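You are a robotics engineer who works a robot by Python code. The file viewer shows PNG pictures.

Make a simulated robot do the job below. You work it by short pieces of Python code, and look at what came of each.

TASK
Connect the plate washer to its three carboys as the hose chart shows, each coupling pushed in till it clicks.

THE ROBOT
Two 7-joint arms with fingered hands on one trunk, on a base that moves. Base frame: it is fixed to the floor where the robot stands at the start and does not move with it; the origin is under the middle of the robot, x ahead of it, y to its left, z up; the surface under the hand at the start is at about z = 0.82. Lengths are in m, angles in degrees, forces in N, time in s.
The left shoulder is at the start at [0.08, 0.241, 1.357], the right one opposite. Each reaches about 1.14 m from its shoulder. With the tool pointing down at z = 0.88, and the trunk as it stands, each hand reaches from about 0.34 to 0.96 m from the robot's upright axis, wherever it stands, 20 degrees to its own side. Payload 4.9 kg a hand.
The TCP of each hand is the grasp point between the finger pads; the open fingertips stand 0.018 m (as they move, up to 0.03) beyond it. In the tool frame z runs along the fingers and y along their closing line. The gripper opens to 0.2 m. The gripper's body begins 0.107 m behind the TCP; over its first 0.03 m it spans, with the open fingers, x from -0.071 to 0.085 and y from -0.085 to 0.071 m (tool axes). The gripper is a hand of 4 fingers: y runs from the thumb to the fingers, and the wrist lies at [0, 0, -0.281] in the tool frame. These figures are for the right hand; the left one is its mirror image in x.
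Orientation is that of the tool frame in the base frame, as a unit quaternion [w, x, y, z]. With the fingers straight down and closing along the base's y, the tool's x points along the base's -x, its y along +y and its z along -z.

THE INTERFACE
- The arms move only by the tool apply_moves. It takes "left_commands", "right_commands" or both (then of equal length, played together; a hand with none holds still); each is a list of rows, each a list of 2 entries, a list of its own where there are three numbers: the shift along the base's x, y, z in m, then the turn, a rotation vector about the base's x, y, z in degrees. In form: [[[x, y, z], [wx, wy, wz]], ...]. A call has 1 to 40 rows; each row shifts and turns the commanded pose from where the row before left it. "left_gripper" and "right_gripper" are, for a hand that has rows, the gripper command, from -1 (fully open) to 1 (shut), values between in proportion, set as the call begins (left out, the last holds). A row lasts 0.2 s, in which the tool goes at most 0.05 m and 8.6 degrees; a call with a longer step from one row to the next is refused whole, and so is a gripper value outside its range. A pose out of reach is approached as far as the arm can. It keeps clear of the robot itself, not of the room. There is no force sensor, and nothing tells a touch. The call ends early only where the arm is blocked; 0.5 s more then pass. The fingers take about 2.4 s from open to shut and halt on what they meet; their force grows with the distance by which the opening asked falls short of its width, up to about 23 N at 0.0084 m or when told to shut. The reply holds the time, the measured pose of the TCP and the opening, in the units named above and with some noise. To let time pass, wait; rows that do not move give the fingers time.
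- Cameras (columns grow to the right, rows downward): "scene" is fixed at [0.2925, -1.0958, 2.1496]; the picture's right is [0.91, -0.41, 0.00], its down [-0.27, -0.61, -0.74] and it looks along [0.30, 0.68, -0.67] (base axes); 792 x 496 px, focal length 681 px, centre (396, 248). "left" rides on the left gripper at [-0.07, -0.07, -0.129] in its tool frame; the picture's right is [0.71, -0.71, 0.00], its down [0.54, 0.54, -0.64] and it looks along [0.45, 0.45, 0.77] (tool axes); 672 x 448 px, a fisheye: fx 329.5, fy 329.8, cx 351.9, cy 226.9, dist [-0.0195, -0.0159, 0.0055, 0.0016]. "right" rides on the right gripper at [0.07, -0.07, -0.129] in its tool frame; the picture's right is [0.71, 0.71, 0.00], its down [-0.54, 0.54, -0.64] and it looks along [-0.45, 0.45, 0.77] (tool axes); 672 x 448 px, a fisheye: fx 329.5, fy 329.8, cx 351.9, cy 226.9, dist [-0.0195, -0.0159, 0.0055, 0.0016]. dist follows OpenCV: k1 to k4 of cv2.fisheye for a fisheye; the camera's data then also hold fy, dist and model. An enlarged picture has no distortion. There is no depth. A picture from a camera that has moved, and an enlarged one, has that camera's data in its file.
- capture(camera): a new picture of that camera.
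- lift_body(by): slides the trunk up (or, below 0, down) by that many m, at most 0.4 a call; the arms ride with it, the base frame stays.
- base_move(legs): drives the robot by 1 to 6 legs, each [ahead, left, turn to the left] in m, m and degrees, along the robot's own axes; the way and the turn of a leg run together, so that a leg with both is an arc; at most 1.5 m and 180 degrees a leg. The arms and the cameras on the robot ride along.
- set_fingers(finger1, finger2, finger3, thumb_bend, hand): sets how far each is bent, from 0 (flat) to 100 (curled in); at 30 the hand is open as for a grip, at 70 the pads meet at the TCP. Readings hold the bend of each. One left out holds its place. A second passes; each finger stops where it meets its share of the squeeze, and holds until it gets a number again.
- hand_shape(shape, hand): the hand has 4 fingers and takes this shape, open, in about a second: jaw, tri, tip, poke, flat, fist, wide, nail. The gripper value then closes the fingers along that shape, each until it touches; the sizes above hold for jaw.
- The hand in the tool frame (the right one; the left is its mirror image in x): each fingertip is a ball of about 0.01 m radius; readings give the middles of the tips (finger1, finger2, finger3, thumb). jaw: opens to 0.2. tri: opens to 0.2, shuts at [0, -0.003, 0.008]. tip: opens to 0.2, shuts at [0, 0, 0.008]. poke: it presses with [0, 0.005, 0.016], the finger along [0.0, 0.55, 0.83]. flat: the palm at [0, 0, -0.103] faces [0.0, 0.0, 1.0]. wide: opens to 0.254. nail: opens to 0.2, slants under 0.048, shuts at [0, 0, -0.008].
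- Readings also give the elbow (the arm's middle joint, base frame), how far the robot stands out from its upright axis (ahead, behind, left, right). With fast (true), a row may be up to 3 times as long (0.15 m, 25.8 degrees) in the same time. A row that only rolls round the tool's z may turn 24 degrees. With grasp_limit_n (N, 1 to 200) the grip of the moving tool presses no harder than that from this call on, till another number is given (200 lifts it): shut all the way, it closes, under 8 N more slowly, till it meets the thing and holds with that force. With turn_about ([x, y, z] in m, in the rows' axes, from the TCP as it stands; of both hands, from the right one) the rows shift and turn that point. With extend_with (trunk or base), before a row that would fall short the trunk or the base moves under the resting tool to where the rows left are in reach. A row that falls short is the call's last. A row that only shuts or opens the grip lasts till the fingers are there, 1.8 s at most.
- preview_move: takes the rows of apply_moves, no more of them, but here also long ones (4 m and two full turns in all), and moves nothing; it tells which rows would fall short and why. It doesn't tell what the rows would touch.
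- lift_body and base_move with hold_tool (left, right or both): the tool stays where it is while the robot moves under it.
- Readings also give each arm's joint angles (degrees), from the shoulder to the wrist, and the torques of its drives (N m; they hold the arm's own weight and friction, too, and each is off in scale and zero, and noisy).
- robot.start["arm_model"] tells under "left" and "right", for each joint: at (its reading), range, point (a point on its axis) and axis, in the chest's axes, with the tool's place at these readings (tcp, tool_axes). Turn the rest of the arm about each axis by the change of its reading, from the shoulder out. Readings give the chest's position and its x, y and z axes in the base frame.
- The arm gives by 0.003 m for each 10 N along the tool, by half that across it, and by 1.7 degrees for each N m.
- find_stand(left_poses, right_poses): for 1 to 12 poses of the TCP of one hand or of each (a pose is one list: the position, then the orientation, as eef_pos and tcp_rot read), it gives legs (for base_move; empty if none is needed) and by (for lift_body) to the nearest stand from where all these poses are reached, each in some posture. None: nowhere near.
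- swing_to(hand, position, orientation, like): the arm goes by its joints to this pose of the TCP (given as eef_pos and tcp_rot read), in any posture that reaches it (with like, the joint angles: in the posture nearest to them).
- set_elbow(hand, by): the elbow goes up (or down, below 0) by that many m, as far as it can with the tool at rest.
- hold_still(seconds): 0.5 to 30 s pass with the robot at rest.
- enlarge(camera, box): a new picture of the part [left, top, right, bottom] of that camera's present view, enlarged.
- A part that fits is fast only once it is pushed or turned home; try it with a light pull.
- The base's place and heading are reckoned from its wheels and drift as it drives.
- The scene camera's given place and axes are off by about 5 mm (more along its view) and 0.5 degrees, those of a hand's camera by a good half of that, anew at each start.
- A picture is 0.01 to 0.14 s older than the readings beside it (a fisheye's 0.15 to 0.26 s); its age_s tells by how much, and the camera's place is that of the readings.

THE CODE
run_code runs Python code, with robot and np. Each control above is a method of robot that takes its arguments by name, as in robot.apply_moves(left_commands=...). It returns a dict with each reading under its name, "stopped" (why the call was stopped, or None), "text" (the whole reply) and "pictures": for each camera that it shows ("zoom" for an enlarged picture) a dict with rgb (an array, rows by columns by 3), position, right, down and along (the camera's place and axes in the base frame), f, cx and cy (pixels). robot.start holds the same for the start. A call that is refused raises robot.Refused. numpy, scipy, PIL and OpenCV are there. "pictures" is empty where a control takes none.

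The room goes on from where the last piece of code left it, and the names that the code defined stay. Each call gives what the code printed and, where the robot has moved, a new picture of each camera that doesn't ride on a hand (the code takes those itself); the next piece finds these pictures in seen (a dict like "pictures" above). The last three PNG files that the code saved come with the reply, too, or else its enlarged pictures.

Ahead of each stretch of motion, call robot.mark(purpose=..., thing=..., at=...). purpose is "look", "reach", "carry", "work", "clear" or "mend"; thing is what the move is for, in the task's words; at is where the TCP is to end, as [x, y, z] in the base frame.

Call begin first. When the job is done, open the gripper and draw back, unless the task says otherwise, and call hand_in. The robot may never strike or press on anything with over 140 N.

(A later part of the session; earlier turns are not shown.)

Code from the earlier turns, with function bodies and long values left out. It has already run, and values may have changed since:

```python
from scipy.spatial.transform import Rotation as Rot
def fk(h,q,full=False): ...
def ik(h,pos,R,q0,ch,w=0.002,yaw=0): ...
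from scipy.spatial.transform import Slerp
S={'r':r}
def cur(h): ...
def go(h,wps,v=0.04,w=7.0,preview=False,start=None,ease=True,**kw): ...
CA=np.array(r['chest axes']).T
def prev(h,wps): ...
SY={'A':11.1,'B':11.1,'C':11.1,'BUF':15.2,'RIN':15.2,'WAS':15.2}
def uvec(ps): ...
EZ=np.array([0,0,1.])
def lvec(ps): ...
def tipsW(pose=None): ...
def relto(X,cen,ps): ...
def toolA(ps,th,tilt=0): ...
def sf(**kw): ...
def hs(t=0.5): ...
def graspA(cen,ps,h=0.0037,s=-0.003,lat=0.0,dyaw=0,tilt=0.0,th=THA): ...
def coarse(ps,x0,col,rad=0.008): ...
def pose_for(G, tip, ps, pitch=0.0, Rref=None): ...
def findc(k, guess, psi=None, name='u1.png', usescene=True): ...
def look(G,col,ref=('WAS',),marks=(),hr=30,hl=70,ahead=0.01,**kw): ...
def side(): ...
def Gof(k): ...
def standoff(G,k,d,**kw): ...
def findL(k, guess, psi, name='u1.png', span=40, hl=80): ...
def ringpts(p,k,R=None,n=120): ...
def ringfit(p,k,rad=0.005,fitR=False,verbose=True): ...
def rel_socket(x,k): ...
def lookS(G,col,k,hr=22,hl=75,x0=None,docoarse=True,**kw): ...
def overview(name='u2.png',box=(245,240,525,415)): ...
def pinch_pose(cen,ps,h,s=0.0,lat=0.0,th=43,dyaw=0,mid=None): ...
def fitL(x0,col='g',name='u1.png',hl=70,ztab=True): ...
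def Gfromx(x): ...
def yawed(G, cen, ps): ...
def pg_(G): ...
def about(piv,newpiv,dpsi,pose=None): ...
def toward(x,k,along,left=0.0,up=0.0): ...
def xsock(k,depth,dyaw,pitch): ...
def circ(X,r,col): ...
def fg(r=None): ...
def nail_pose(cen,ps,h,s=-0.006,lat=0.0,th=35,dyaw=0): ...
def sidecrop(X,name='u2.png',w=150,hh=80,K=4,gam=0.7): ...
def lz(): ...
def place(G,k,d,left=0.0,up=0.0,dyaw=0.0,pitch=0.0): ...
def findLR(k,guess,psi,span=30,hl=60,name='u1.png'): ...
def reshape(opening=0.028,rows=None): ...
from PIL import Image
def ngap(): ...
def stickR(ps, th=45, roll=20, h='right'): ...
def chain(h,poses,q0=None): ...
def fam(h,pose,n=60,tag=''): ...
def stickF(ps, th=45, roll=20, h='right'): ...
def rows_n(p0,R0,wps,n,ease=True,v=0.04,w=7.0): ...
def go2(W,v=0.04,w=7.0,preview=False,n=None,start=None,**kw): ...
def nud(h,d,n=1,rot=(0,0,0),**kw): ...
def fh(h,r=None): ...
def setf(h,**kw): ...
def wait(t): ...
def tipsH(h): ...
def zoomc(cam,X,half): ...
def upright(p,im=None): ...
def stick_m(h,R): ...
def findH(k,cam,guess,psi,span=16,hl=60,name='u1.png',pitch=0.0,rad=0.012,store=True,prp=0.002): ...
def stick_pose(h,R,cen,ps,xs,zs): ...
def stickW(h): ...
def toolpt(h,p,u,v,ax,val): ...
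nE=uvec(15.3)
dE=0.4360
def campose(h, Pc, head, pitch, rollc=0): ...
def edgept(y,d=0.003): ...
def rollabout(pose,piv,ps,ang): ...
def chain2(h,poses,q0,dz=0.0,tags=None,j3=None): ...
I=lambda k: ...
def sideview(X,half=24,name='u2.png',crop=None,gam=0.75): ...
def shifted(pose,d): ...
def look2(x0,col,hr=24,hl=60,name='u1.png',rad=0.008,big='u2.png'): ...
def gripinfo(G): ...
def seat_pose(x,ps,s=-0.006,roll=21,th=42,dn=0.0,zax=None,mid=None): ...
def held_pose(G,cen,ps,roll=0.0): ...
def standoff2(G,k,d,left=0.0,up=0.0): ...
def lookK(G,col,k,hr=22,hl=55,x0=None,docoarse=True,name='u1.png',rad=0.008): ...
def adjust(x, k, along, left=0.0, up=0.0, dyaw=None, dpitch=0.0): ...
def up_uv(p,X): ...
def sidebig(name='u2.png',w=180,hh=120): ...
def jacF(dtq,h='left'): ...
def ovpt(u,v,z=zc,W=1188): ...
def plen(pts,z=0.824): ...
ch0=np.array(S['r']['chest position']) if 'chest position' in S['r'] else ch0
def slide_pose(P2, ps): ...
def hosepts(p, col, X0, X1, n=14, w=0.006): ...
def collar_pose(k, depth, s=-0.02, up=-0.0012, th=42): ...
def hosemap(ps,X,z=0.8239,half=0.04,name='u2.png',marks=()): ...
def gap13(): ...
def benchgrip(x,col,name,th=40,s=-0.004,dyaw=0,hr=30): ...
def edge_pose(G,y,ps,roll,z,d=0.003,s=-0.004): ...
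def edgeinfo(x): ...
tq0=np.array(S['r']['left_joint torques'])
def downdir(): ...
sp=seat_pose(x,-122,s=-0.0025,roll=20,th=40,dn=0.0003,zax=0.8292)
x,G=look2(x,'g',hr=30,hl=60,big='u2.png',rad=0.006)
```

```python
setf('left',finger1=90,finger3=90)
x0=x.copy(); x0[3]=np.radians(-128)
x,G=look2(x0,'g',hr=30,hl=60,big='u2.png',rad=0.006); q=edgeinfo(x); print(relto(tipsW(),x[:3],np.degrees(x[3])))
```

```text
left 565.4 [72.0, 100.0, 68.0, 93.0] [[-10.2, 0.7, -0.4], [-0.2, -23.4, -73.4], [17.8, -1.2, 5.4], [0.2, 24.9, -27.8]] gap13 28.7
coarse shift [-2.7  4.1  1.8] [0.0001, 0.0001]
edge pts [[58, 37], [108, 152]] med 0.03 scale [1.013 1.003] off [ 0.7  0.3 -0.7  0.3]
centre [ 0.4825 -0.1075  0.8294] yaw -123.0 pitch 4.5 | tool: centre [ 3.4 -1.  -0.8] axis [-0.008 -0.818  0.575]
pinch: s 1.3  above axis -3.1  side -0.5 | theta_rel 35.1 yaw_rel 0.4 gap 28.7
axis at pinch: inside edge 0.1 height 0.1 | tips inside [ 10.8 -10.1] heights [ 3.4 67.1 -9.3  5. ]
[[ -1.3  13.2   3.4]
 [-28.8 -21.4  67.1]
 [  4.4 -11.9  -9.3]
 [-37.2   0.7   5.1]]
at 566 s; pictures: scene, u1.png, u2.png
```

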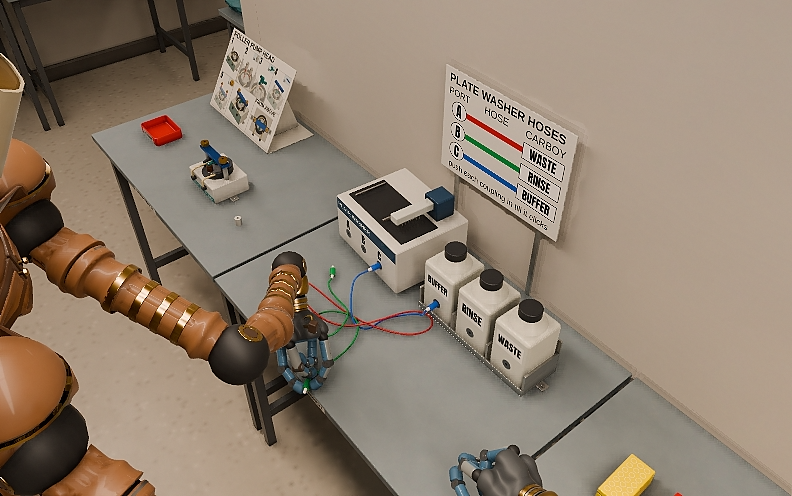

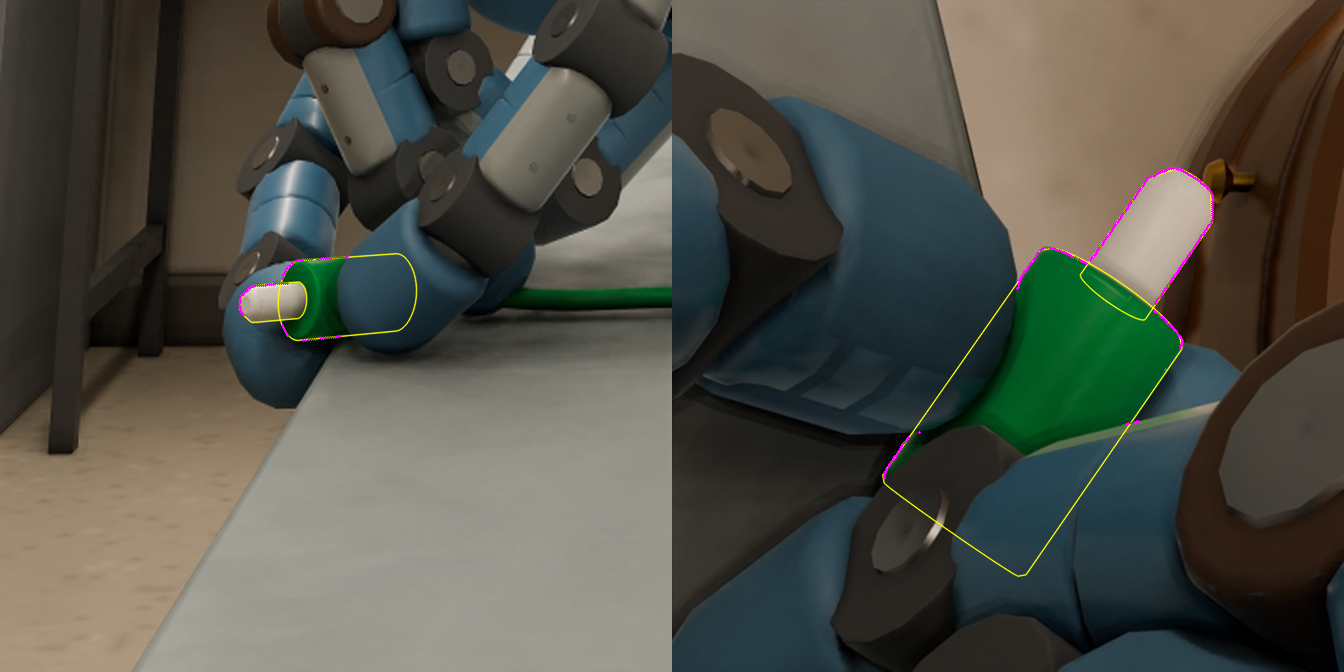

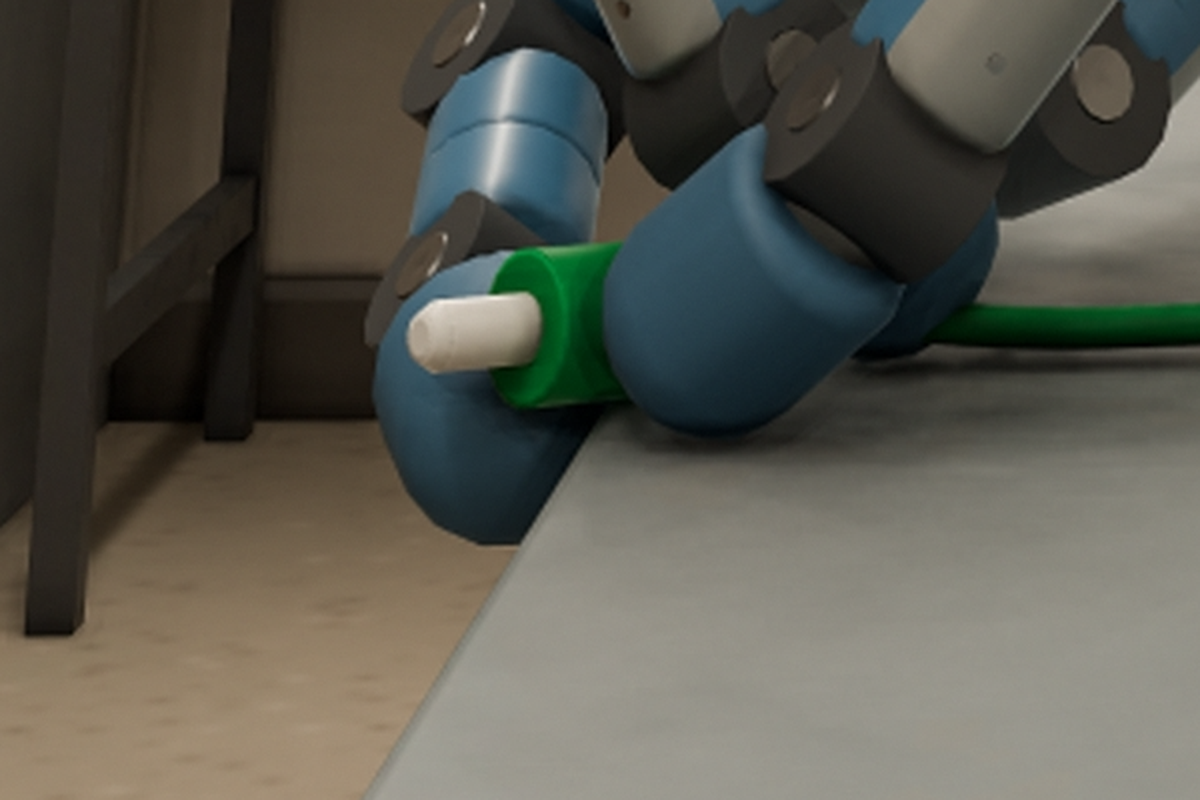

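```python
setf('left',finger1=67,finger3=67)
nud('left',0.003*EZ-0.0015*uvec(-125)-0.001*lvec(-125),2)
x0=x.copy(); x0[3]=np.radians(-138); x0[4]=0
x,G=look2(x0,'g',hr=30,hl=60,big='u2.png',rad=0.008); q=edgeinfo(x); fh('left'); print(relto(tipsW(),x[:3],np.degrees(x[3])), 'centre inside',(nE@x[:3]-dE)*1000)
```

```text
left 567.4 [67.0, 100.0, 67.0, 92.0] [[-22.3, 1.5, 2.6], [-0.2, -23.4, -73.4], [19.3, 0.2, 4.9], [-0.4, 24.3, -26.7]] gap13 41.7
coarse shift [ 3.  -4.7 -1.1] [0.0007, 0.0007]
edge pts [[66, 39], [210, 139]] med 0.03 scale [1.002 1.008] off [ 0.8  0.3 -0.9  0.3]
centre [ 0.4863 -0.1122  0.8286] yaw -142.0 pitch -0.1 | tool: centre [-1.4 -1.2  5.6] axis [ 0.325 -0.795  0.512]
pinch: s -1.8  above axis 0.8  side 0.7 | theta_rel 32.8 yaw_rel -18.9 gap 39.6
axis at pinch: inside edge 5.1 height -0.8 | tips inside [19.7 -9.1] heights [ 6.9 69.  -6.6  6.4]
left 568.3 [67.0, 100.0, 68.0, 92.0] [[-22.3, 1.5, 2.6], [-0.2, -23.4, -73.4], [17.0, -2.4, 5.8], [-0.2, 25.3, -27.2]] gap13 39.6
[[-10.5  16.8   7.8]
 [-22.3 -37.   69.8]
 [  7.  -16.   -5.8]
 [-37.5 -18.    7.3]] centre inside 3.506853885268224
at 568 s; pictures: scene, u1.png, u2.png
```

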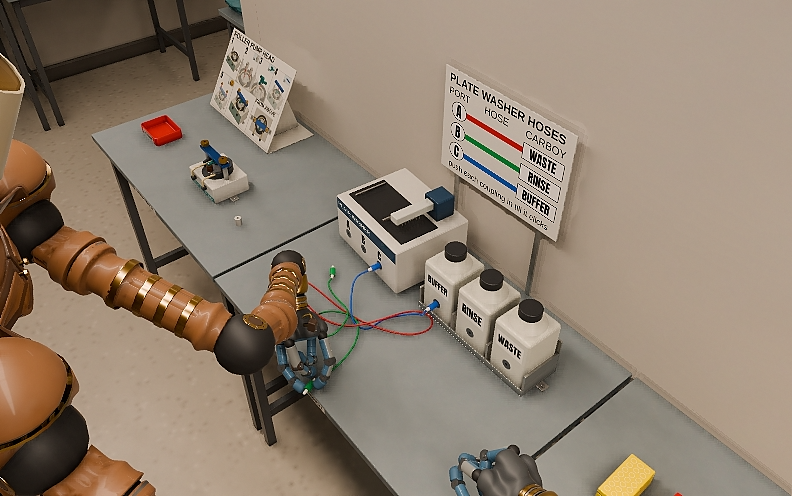

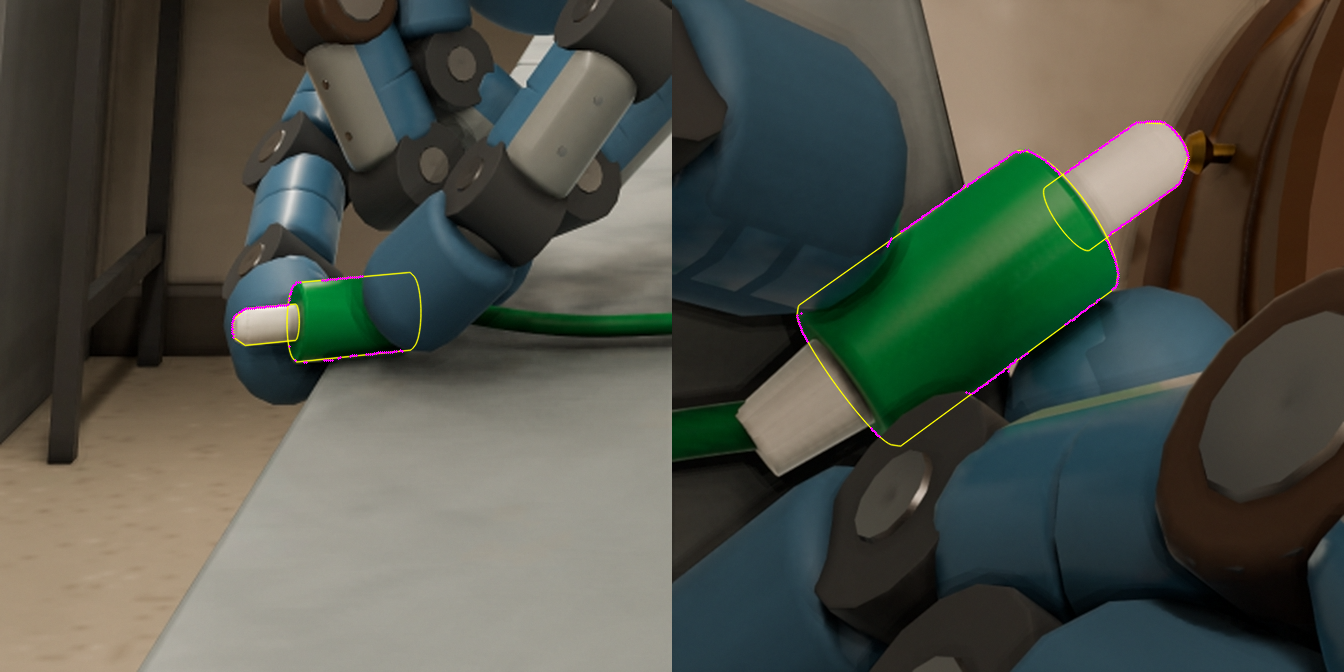

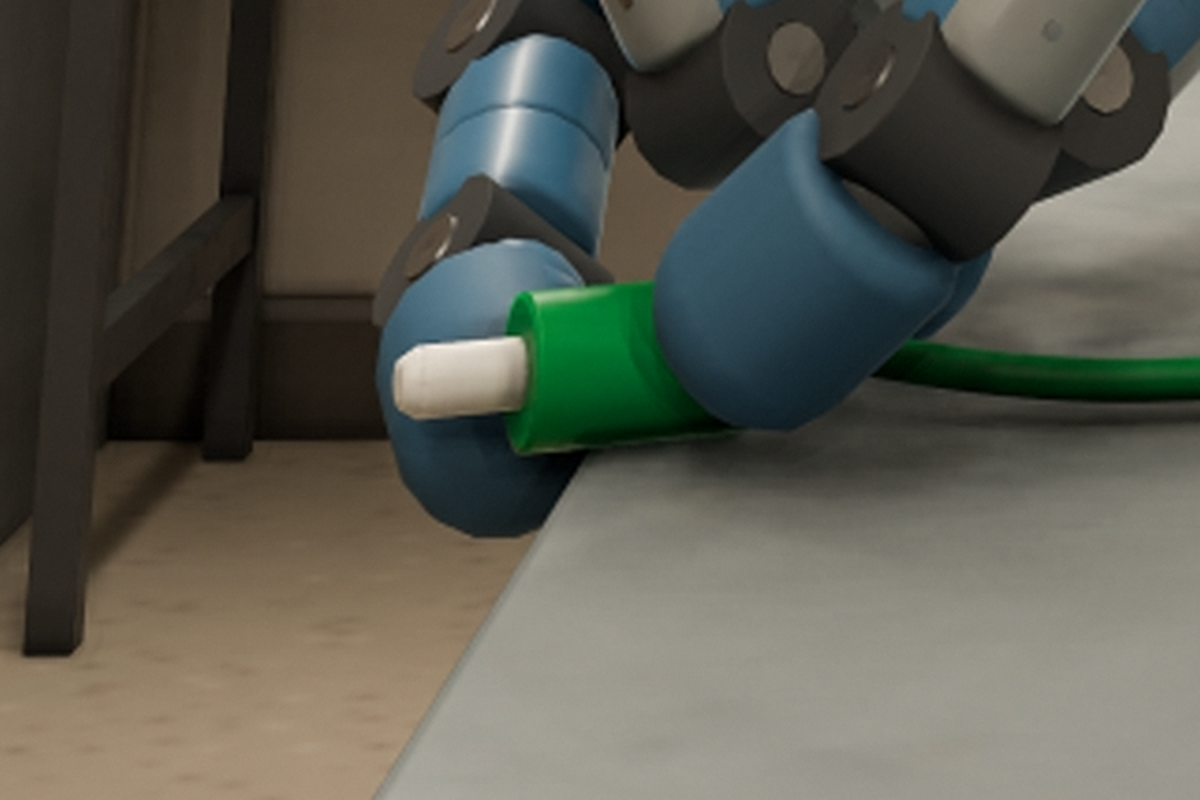

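```python
nud('left',0.0025*EZ-0.0008*nE,2)
print(relto(tipsW(),x[:3],np.degrees(x[3])))
setf('left',finger1=90,finger3=90)
x0=x.copy(); x0[3]=np.radians(-126); x0[:2]+=[-0.002,0.003]
x,G=look2(x0,'g',hr=30,hl=60,big='u2.png',rad=0.006); q=edgeinfo(x); print(relto(tipsW(),x[:3],np.degrees(x[3])))
```

```text
[[-10.4  15.4  10.7]
 [-22.2 -38.5  72.7]
 [  9.4 -16.   -0.6]
 [-36.9 -19.9  10.2]]
left 570.5 [71.0, 100.0, 69.0, 93.0] [[-14.9, -0.8, 2.2], [-0.2, -23.4, -73.4], [14.2, -0.9, 6.6], [-0.1, 24.7, -27.8]] gap13 29.4
coarse shift [ 0.1 -2.4  0.7] [0.0008, 0.0008]
edge pts [[65, 39], [143, 142]] med 0.04 scale [1.007 1.001] off [ 1.   0.4 -1.1  0.4]
centre [ 0.485  -0.1115  0.8288] yaw -128.8 pitch 2.1 | tool: centre [-0.2  0.4  7.8] axis [ 0.099 -0.809  0.579]
pinch: s -1.0  above axis 3.5  side 0.0 | theta_rel 35.6 yaw_rel -5.7 gap 29.4
axis at pinch: inside edge 3.2 height -0.6 | tips inside [12.5 -7.4] heights [ 9.2 72.2 -3.9 10.4]
[[ -4.1  11.6   9.9]
 [-30.4 -30.6  72.8]
 [  1.9 -14.   -3.3]
 [-40.7  -9.1  11. ]]
at 571 s; pictures: scene, u1.png, u2.png
```

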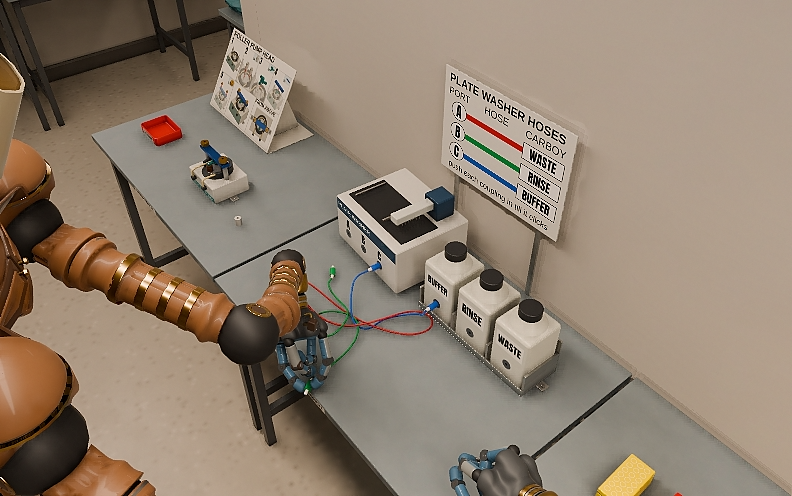

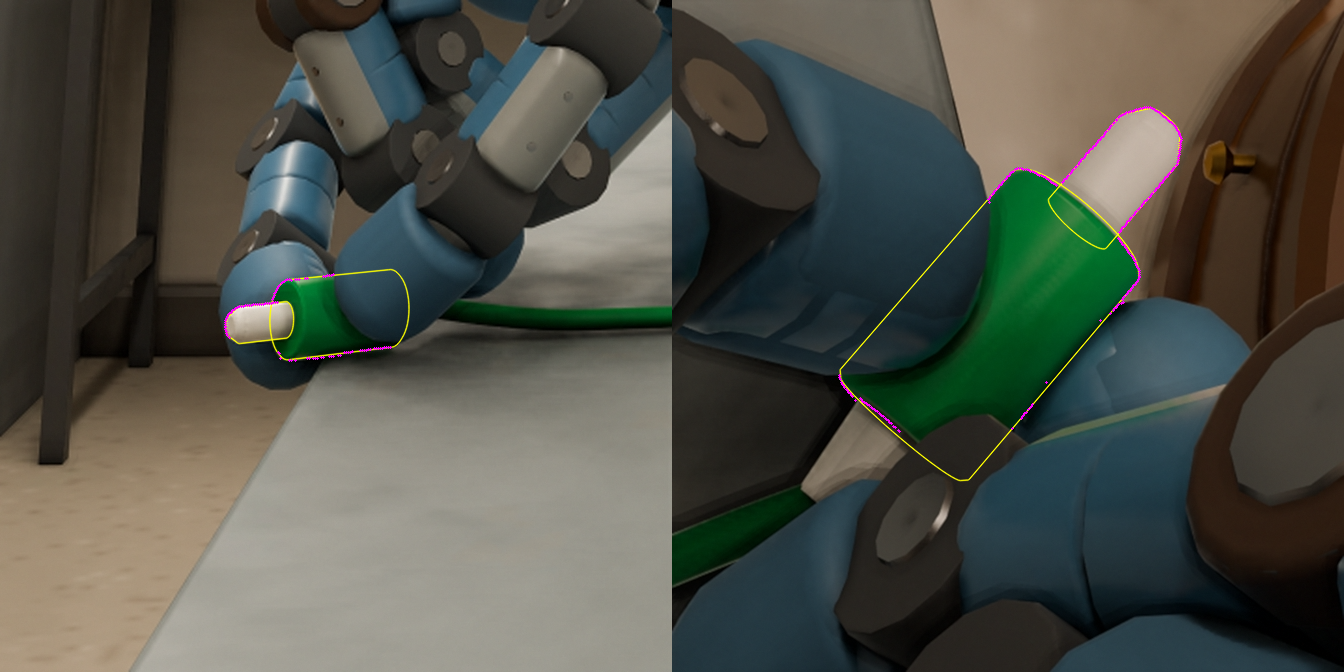

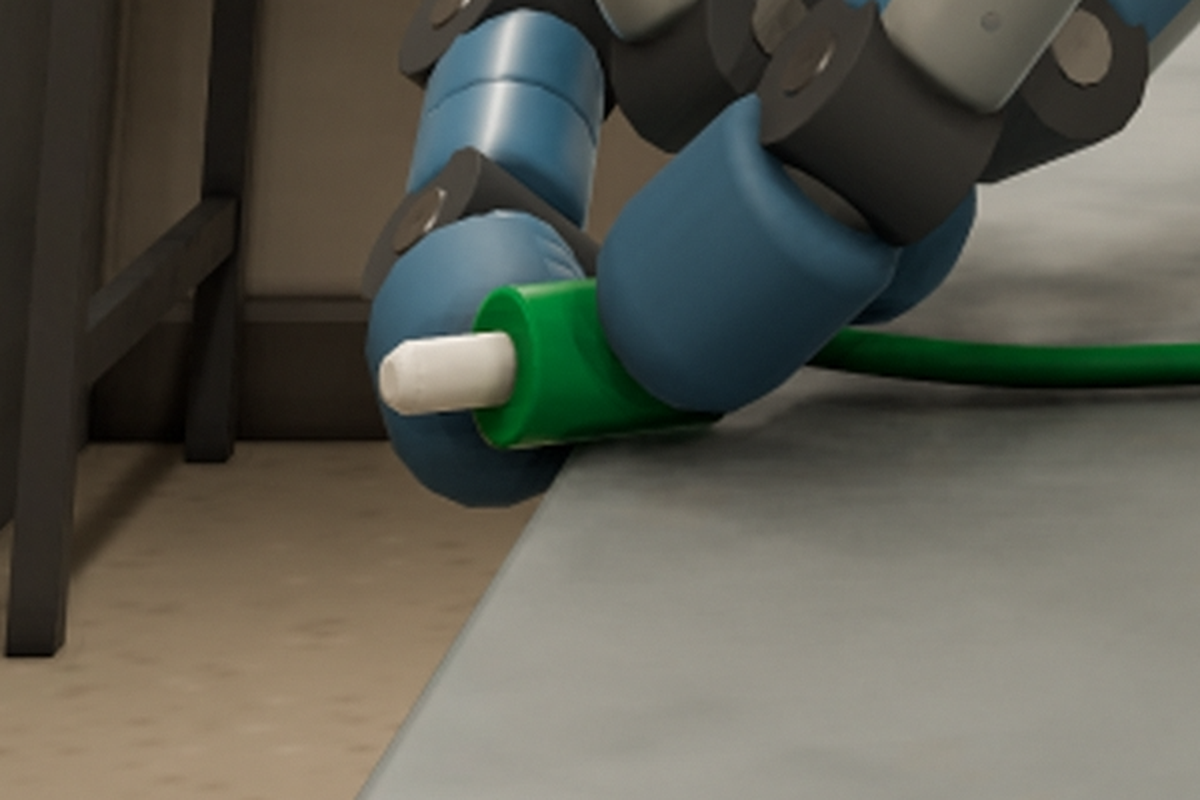

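```python
tq0=np.array(S['r']['left_joint torques'])
dn=downdir(); print(dn)
robot.mark(purpose='work',thing='green coupling, pressed deeper into the pinch',at=(cur('left')[0]+0.004*dn).tolist())
nud('left',0.008*dn-0.002*nE,3)
fh('left')
x,G=look2(x,'g',hr=30,hl=60,big='u2.png',rad=0.004); q=edgeinfo(x); print(jacF(np.array(S['r']['left_joint torques'])-tq0))
```

```text
[ 0.2524 -0.2457 -0.9359]
left 571.3 [70.0, 100.0, 69.0, 93.0] [[-14.6, -0.5, 1.6], [-0.2, -23.4, -73.4], [15.6, -2.7, 5.6], [-0.2, 25.2, -26.8]] gap13 30.5
coarse shift [ 0.7 -1.3 -0.4] [0.0016, 0.0016]
edge pts [[61, 38], [127, 139]] med 0.04 scale [1.007 1.001] off [ 1.6  0.7 -1.9  0.6]
centre [ 0.4858 -0.1126  0.8283] yaw -128.5 pitch -0.0 | tool: centre [-1.1 -1.9  6.7] axis [ 0.109 -0.788  0.606]
pinch: s -1.9  above axis 2.3  side -1.9 | theta_rel 37.6 yaw_rel -6.3 gap 30.5
axis at pinch: inside edge 4.5 height -1.1 | tips inside [14. -8.] heights [ 6.4 69.2 -5.6  6.4]
[  0.1687  -4.1646 -11.9937]
at 571 s; pictures: scene, u1.png, u2.png
```

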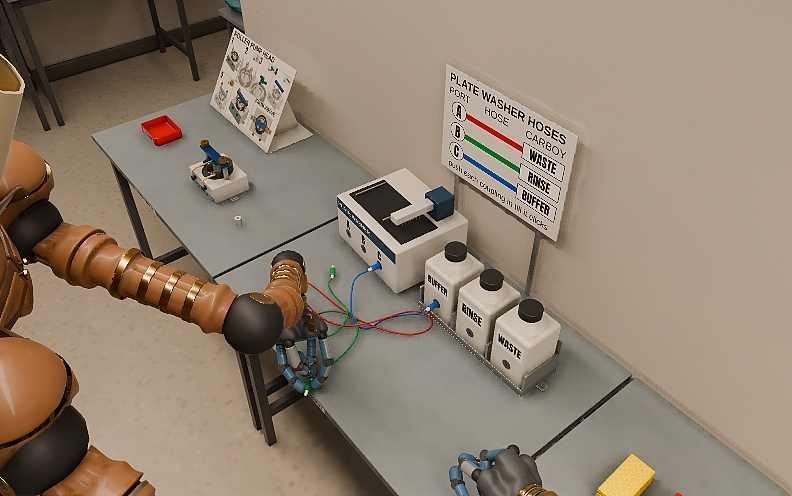

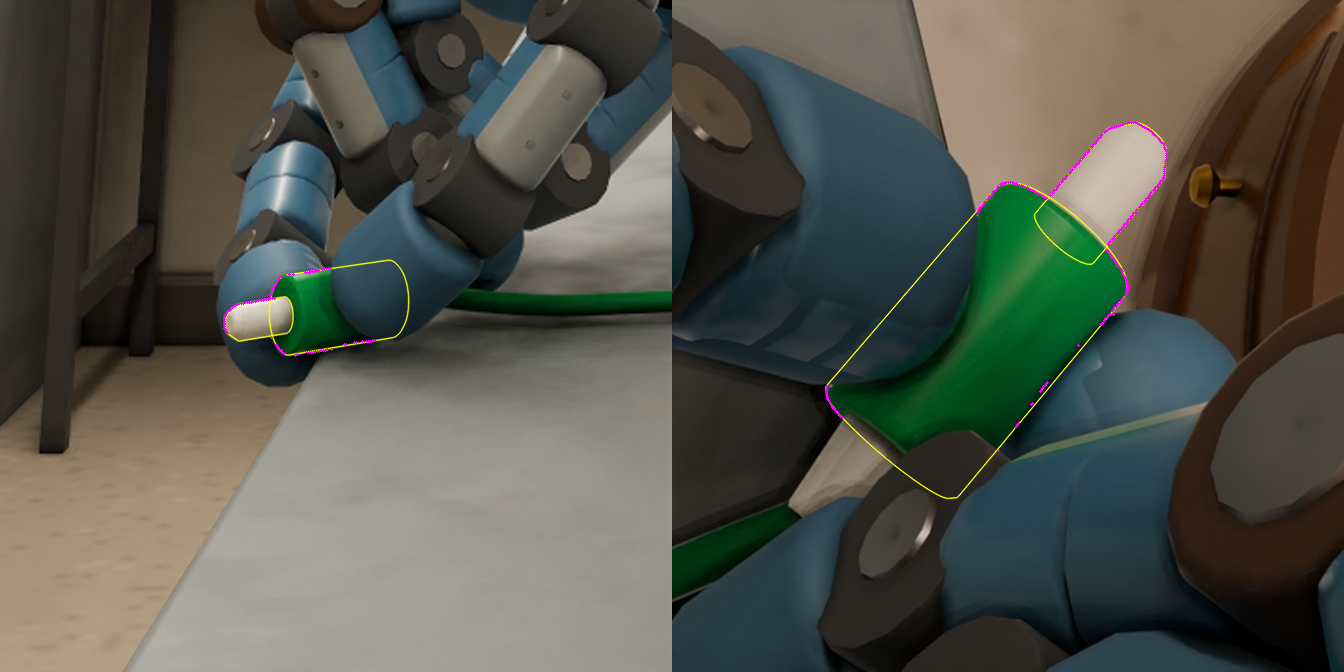

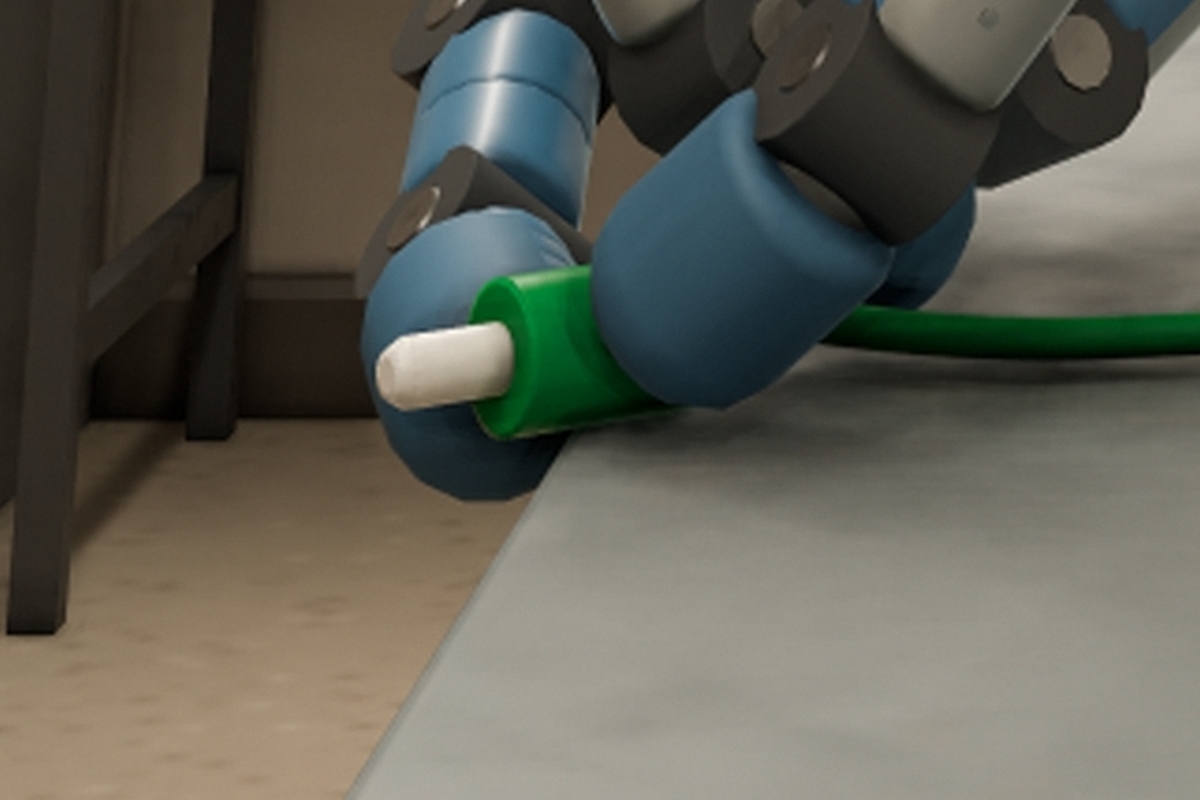

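```python
nud('left',0.004*dn-0.0015*nE,2)
fh('left')
x,G=look2(x,'g',hr=30,hl=60,big=None,rad=0.004); q=edgeinfo(x); print(jacF(np.array(S['r']['left_joint torques'])-tq0))
```

```text
left 572.1 [70.0, 100.0, 70.0, 93.0] [[-16.2, -3.5, 1.4], [-0.2, -23.4, -73.4], [13.3, -3.3, 4.3], [-0.2, 25.2, -26.8]] gap13 29.6
coarse shift [-1.  -0.6  0. ] [0.0008, 0.0008]
edge pts [[56, 39], [141, 141]] med 0.03 scale [1.01  1.003] off [ 1.   0.4 -1.2  0.4]
centre [ 0.4851 -0.1128  0.828 ] yaw -128.4 pitch 0.3 | tool: centre [-1.  -2.6  4. ] axis [ 0.107 -0.792  0.601]
pinch: s -0.1  above axis 1.4  side 0.5 | theta_rel 37.2 yaw_rel -6.1 gap 29.6
axis at pinch: inside edge 2.2 height -1.4 | tips inside [12.  -7.6] heights [ 6.3 66.5 -6.1  3.8]
[ -0.5041  -6.7531 -18.0814]
at 572 s; pictures: scene, u1.png
```

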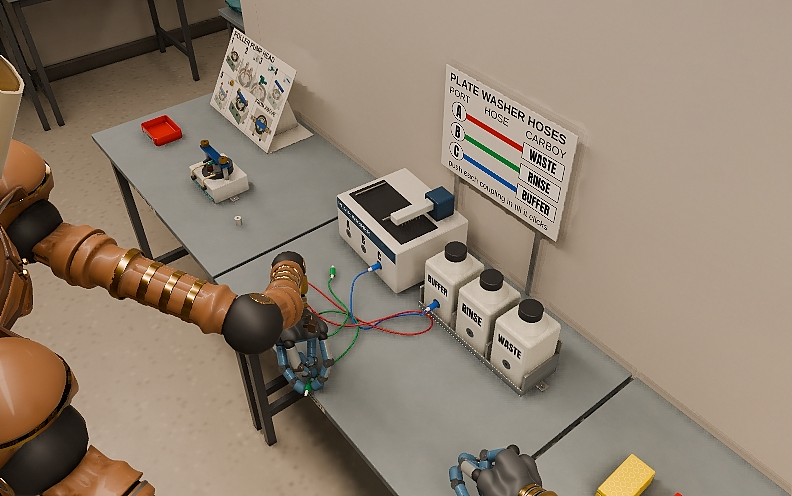

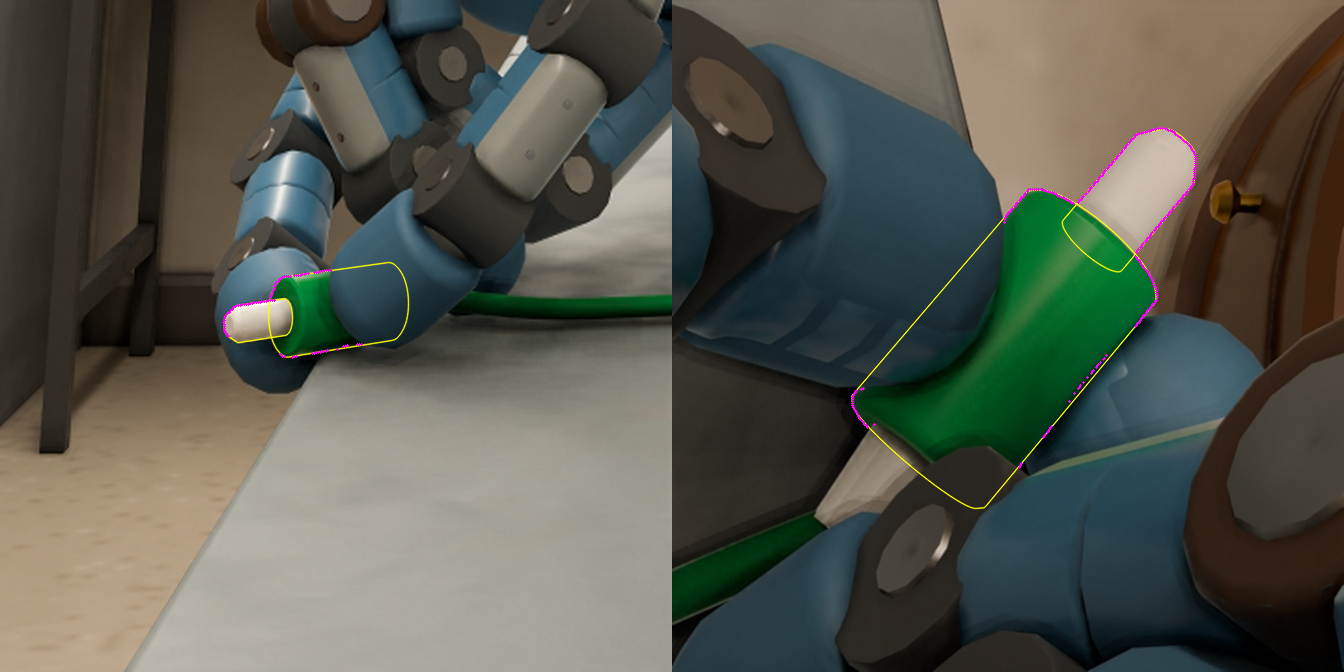

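```python
p0,R0=cur('left')
G=(G[0]+np.array([0.0,0.002,0.002]),G[1])
w0=(p0+0.028*EZ+0.002*nE,R0)
wa=held_pose(G,[0.59,-0.165,0.872],-85,5); wb=held_pose(G,[0.73,-0.19,0.882],-28)
so=standoff2(G,'RIN',-0.018,0.003,0.009); so=(so[0]-0.006*dn*0,so[1])
# the arm is preloaded by about 8 mm: rows count from the commanded pose, so the targets above are raised by that much
print(so[0]); prev('left',[w0,wa,wb,so])
robot.mark(purpose='carry',thing='green coupling to RINSE',at=standoff2(G,'RIN',-0.018)[0].tolist())
go('left',[w0,wa,wb,so],v=0.03,w=7)
fh('left')
x,G=lookK(G,'g','RIN',hl=55,rad=0.012); sidebig()
```

```text
[ 0.8451 -0.1644  0.8899]
left hand would fall short: row 4 (row 4: joint 7 at its end (1 is at the shoulder); short by 0.01 m and 4.0 degrees; another posture of the arm reaches the last pose; with extend_with the robot looks for a place from which the rows are in reach)
left fingertips at the last pose, as now bent (base frame): [[0.842, -0.151, 0.885], [0.821, -0.176, 0.956], [0.856, -0.178, 0.882], [0.811, -0.18, 0.89]]
left 578.0 [70.0, 100.0, 69.0, 93.0] [[-15.4, -1.0, 2.6], [-0.2, -23.4, -73.4], [15.6, -0.5, 6.2], [-0.2, 25.3, -27.6]] gap13 31.2
ring RIN shift mm [1.9 0.7] scale% 0.4 score 0.98
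ring RIN shift mm [-3.7 -1. ] scale% -0.8 score 0.92
coarse shift [ 0.1 -3.  -0.6] [0.001, 0.001]
edge pts [[56, 0], [85, 150]] med 0.03 scale [1.008 1.   ] off [-0.1  0.1 -0.1  0. ]
centre [ 0.8374 -0.1716  0.8779] yaw 12.8 pitch 4.2 | tool: centre [2.  1.2 5.3] axis [ 0.079 -0.836  0.543]
pinch: s 1.0  above axis 1.9  side 2.0 | theta_rel 33.0 yaw_rel -4.5 gap 31.2
TIP vs RIN along -31.4 left -4.4 up 3.2 | dyaw -2.4 pitch 4.2
at 579 s; pictures: scene, u1.png, u2.png
```

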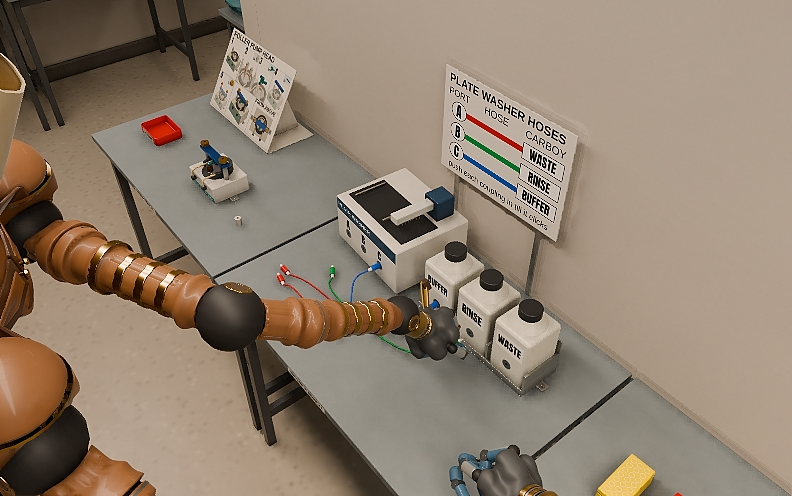

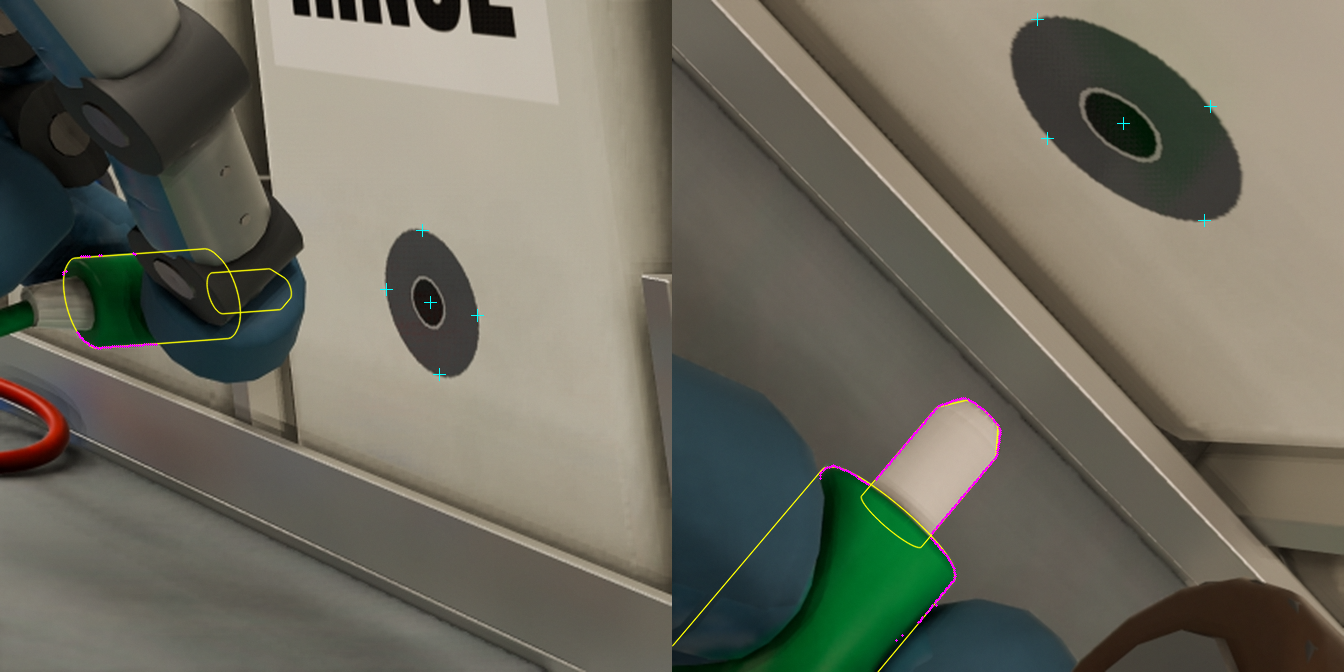

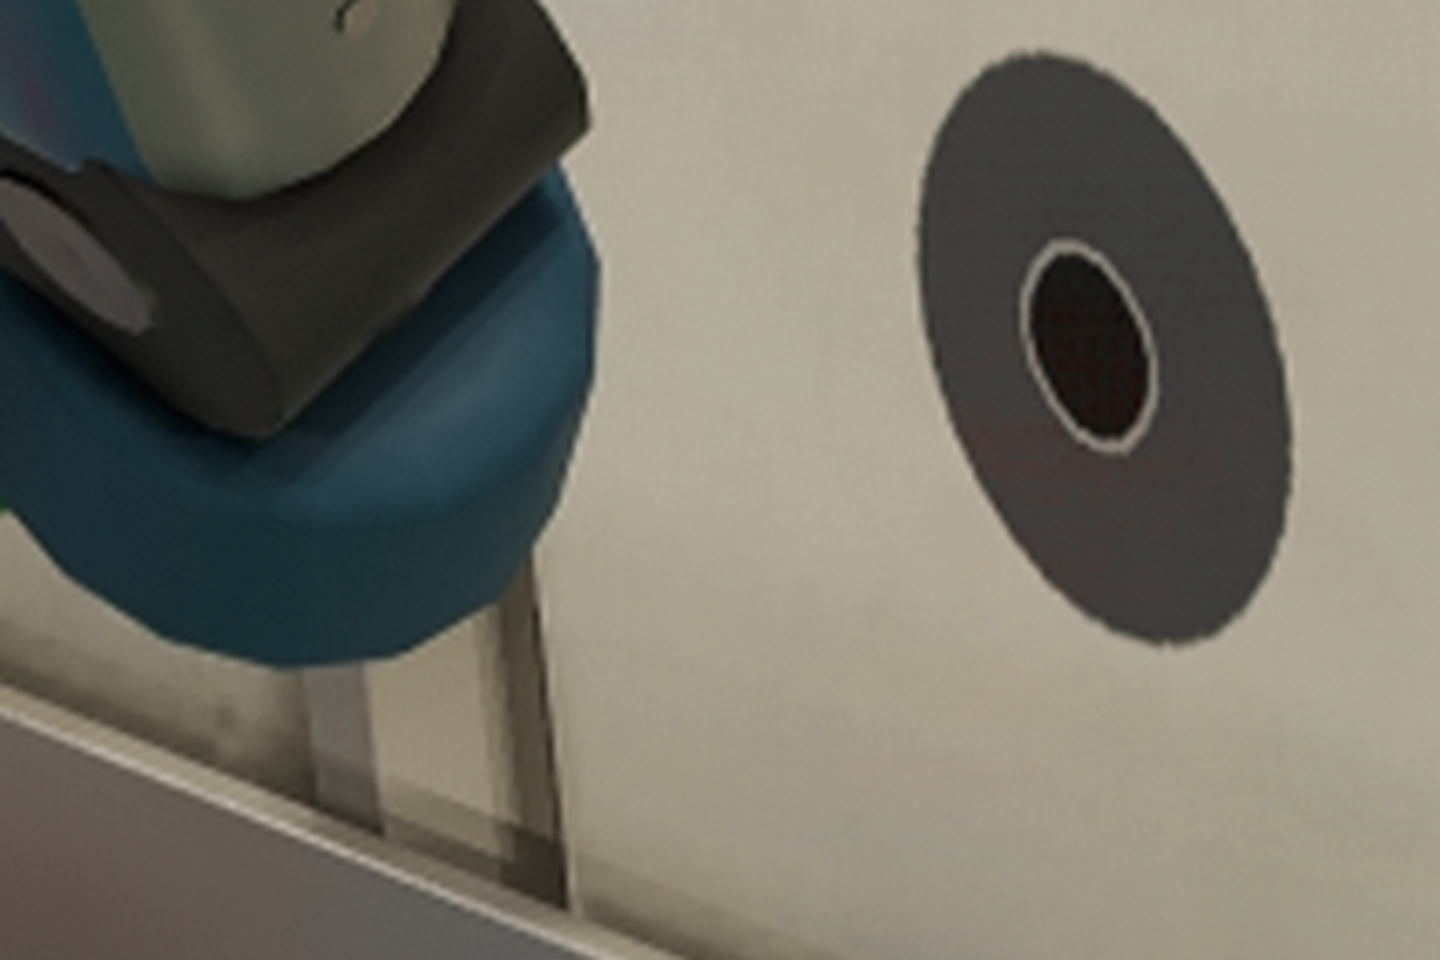

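```python
print(S['r']['left_joint angles'],S['r']['left_elbow'], cur('left')[0]-so[0], np.degrees(Rot.from_matrix(cur('left')[1]@so[1].T).as_rotvec()))
ps_,xn=adjust(x,'RIN',-0.003,up=-0.0005)
u_=uvec(SY['RIN']); l_=lvec(SY['RIN'])
cp=(ps_[0]-0.005*u_,toolA(15.2,42))
prev('left',[ps_,(ps_[0]+0.02*u_,ps_[1]),cp,(cp[0]+0.02*u_,cp[1])])
chain2('left',[ps_,(ps_[0]+0.02*u_,ps_[1]),cp,(cp[0]+0.02*u_,cp[1])],S['r']['left_joint angles'])
```

```text
[-54.0, 91.0, 125.5, 78.0, -92.1, -18.3, 170.4] [0.3302, -0.3015, 1.3378] [-0.0104 -0.0059 -0.007 ] [-0.1816 -0.0171 -3.9735]
left hand would fall short: row 1, 2 (row 1: joint 7 at its end (1 is at the shoulder); short by 0.028 m and 2.0 degrees; another posture of the arm reaches the last pose; with extend_with the robot looks for a place from which the rows are in reach)
left fingertips at the last pose, as now bent (base frame): [[0.874, -0.143, 0.879], [0.844, -0.165, 0.95], [0.883, -0.169, 0.875], [0.84, -0.166, 0.883]]
  0 [-52.  88. 122.  74. -90. -22. 172.] err 0.0095 elbow [ 0.34 -0.29  1.31]
  1 [-50.  87. 121.  71. -90. -23. 172.] err 0.0127 elbow [ 0.36 -0.28  1.3 ]
  2 [-54.  87. 122.  76. -81. -17. 162.] err 0.0 elbow [ 0.33 -0.3   1.3 ]
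  3 [-52.  86. 121.  72. -86. -18. 167.] err 0.0 elbow [ 0.34 -0.29  1.29]
at 582 s; pictures: scene
```

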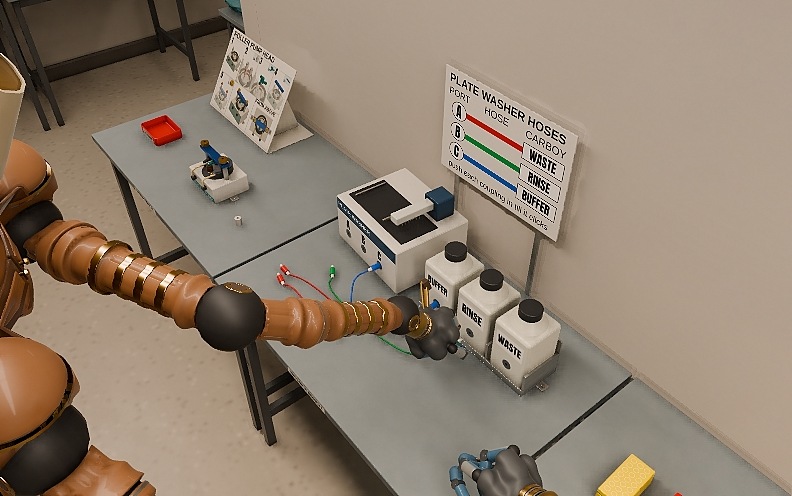

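```python
import inspect
q0=np.array(S['r']['left_joint angles']); 
cpos=np.array(S['r']['chest position']); print(ch0,cpos,CA)
```

```text
[-0.0341 -0.2046  1.3462] [-0.0334 -0.206   1.3551] [[ 1.     -0.0019  0.0044]
 [ 0.0019  1.     -0.0008]
 [-0.0044  0.0008  1.    ]]
at 582 s; pictures: none, as the robot has not moved
```

```python
def selfmotion(h,pose,q0,ch,steps=30,dq=3.0,sign=1,show=True):
    q=np.array(q0,float); out=[]; last=None
    for i in range(steps):
        q,e,pts=ik(h,pose[0],pose[1],q,ch,w=0.0005)
        out.append((q.copy(),e,pts[3]))
        pos,Rt,pp,ax=fk(h,q,True); J=np.array([np.r_[np.cross(a,pos-p),a] for a,p in zip(ax,pp)]).T
        n=np.linalg.svd(J)[2][-1]
        if last is None:
            dz=(fk(h,q+n,True)[2][3]-pp[3])[2]
            if dz*sign<0: n=-n
        elif n@last<0: n=-n
        last=n; q=q+n*dq/np.abs(n).max()
    if show:
        for q,e,el in out[::3]: print(q.round(0),round(e,4),el.round(3))
    return out
pose=cur('left'); 
o=selfmotion('left',pose,q0,cpos,steps=45,dq=4)
print('down'); o2=selfmotion('left',pose,q0,cpos,steps=10,dq=4,sign=-1)
```

```text
[-54.  90. 125.  76. -93. -19. 172.] 0.0 [ 0.333 -0.303  1.33 ]
[-54.  90. 125.  76. -93. -19. 172.] 0.0 [ 0.333 -0.303  1.33 ]
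[-54.  90. 125.  76. -93. -19. 172.] 0.0 [ 0.333 -0.303  1.33 ]
[-54.  90. 125.  76. -93. -19. 172.] 0.0 [ 0.333 -0.303  1.33 ]
[-54.  90. 125.  76. -93. -19. 172.] 0.0 [ 0.333 -0.303  1.33 ]
[-54.  90. 125.  76. -93. -19. 172.] 0.0 [ 0.333 -0.303  1.33 ]
[-54.  90. 125.  76. -93. -19. 172.] 0.0 [ 0.333 -0.303  1.33 ]
[-54.  90. 125.  76. -93. -19. 172.] 0.0 [ 0.333 -0.303  1.33 ]
[-54.  90. 125.  76. -93. -19. 172.] 0.0 [ 0.333 -0.303  1.33 ]
[-54.  90. 125.  76. -93. -19. 172.] 0.0 [ 0.333 -0.303  1.33 ]
[-54.  90. 125.  76. -93. -19. 172.] 0.0 [ 0.333 -0.303  1.33 ]
[-54.  90. 125.  76. -93. -19. 172.] 0.0 [ 0.333 -0.303  1.33 ]
[-54.  90. 125.  76. -93. -19. 172.] 0.0 [ 0.333 -0.303  1.33 ]
[-54.  90. 125.  76. -93. -19. 172.] 0.0 [ 0.333 -0.303  1.33 ]
[-54.  90. 125.  76. -93. -19. 172.] 0.0 [ 0.333 -0.303  1.33 ]
down
[-54.  90. 125.  76. -93. -19. 172.] 0.0 [ 0.333 -0.303  1.33 ]
[-56.  86. 119.  76. -87. -24. 172.] 0.0 [ 0.319 -0.312  1.304]
[-56.  86. 119.  76. -87. -24. 172.] 0.0 [ 0.319 -0.312  1.304]
[-56.  86. 119.  76. -87. -24. 172.] 0.0 [ 0.319 -0.312  1.304]
at 582 s; pictures: none, as the robot has not moved
```

```python
def basesim(h,pose,q0,ch,d,n=8,after=()):
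    q=np.array(q0,float)
    for t in np.linspace(0,1,n+1)[1:]:
        q,e,pts=ik(h,pose[0],pose[1],q,ch+t*np.array(d))
    print(h,d,q.round(0),'err %.4f'%e,'elbow',pts[3].round(2))
    p0,R0=pose
    for p1,R1 in after:
        sl=Slerp([0,1],Rot.from_matrix([R0,R1]))
        for t in np.linspace(0,1,7)[1:]:
            q,e,pts=ik(h,p0+(np.array(p1)-p0)*t,sl(t).as_matrix(),q,ch+np.array(d))
        print('     ->',q.round(0),'err %.4f'%e); p0,R0=np.array(p1),R1
    return q
aft=[standoff2(G,'RIN',-0.002),standoff2(G,'RIN',0.013)]
for d in [(0,-0.06,0),(0,-0.12,0),(0,-0.2,0),(0,-0.12,0.06),(0,0,0.1),(0.05,-0.12,0),(0,-0.12,-0.08)]:
    basesim('left',pose,q0,cpos,d,after=aft)
qr=np.array(S['r']['right_joint angles'])
for d in [(0,-0.12,0),(0,-0.2,0)]: basesim('right',cur('right'),qr,cpos,d)
p=robot.capture(camera='scene')['pictures']['scene']; Image.fromarray(p['rgb']).resize((1188,744),Image.LANCZOS).save('u1.png')
```

```text
left (0, -0.06, 0) [-49.  92. 127.  81. -78. -18. 151.] err 0.0000 elbow [ 0.36 -0.34  1.35]
     -> [-46.  89. 122.  72. -94. -26. 171.] err 0.0000
     -> [-46.  85. 117.  70. -90. -30. 172.] err 0.0018
left (0, -0.12, 0) [-48.  90. 123.  84. -65. -24. 139.] err 0.0000 elbow [ 0.37 -0.39  1.33]
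     -> [-42.  89. 122.  76. -84. -27. 158.] err 0.0000
     -> [-41.  88. 121.  72. -87. -28. 161.] err 0.0000
left (0, -0.2, 0) [-44.  86. 119.  87. -55. -32. 129.] err 0.0000 elbow [ 0.39 -0.44  1.31]
     -> [-38.  88. 120.  78. -73. -31. 145.] err 0.0000
     -> [-36.  87. 119.  75. -76. -31. 148.] err 0.0000
left (0, -0.12, 0.06) [-47.  83. 123.  79. -61. -23. 140.] err 0.0000 elbow [ 0.37 -0.38  1.34]
     -> [-41.  83. 123.  70. -83. -24. 160.] err 0.0000
     -> [-39.  82. 122.  66. -86. -25. 164.] err 0.0000
left (0, 0, 0.1) [-50.  81. 129.  67. -90. -14. 172.] err 0.0046 elbow [ 0.35 -0.28  1.36]
     -> [-45.  81. 127.  63. -90. -19. 172.] err 0.0185
     -> [-44.  80. 126.  61. -90. -20. 172.] err 0.0218
left (0.05, -0.12, 0) [-55.  87. 120.  94. -54. -30. 134.] err 0.0000 elbow [ 0.38 -0.43  1.31]
     -> [-48.  90. 122.  86. -71. -28. 146.] err 0.0000
     -> [-46.  89. 122.  83. -74. -28. 149.] err 0.0000
left (0, -0.12, -0.08) [-48.  99. 123.  90. -73. -24. 140.] err 0.0000 elbow [ 0.36 -0.39  1.32]
     -> [-44.  97. 120.  81. -90. -30. 158.] err 0.0000
     -> [-43.  96. 120.  78. -92. -31. 161.] err 0.0000
right (0, -0.12, 0) [  48.   58.  -74.   68.  116.  -87. -132.] err 0.0000 elbow [ 0.33 -0.82  1.13]
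right (0, -0.2, 0) [  44.   57.  -74.   72.  115.  -81. -127.] err 0.0000 elbow [ 0.34 -0.88  1.12]
at 583 s; pictures: u1.png
```

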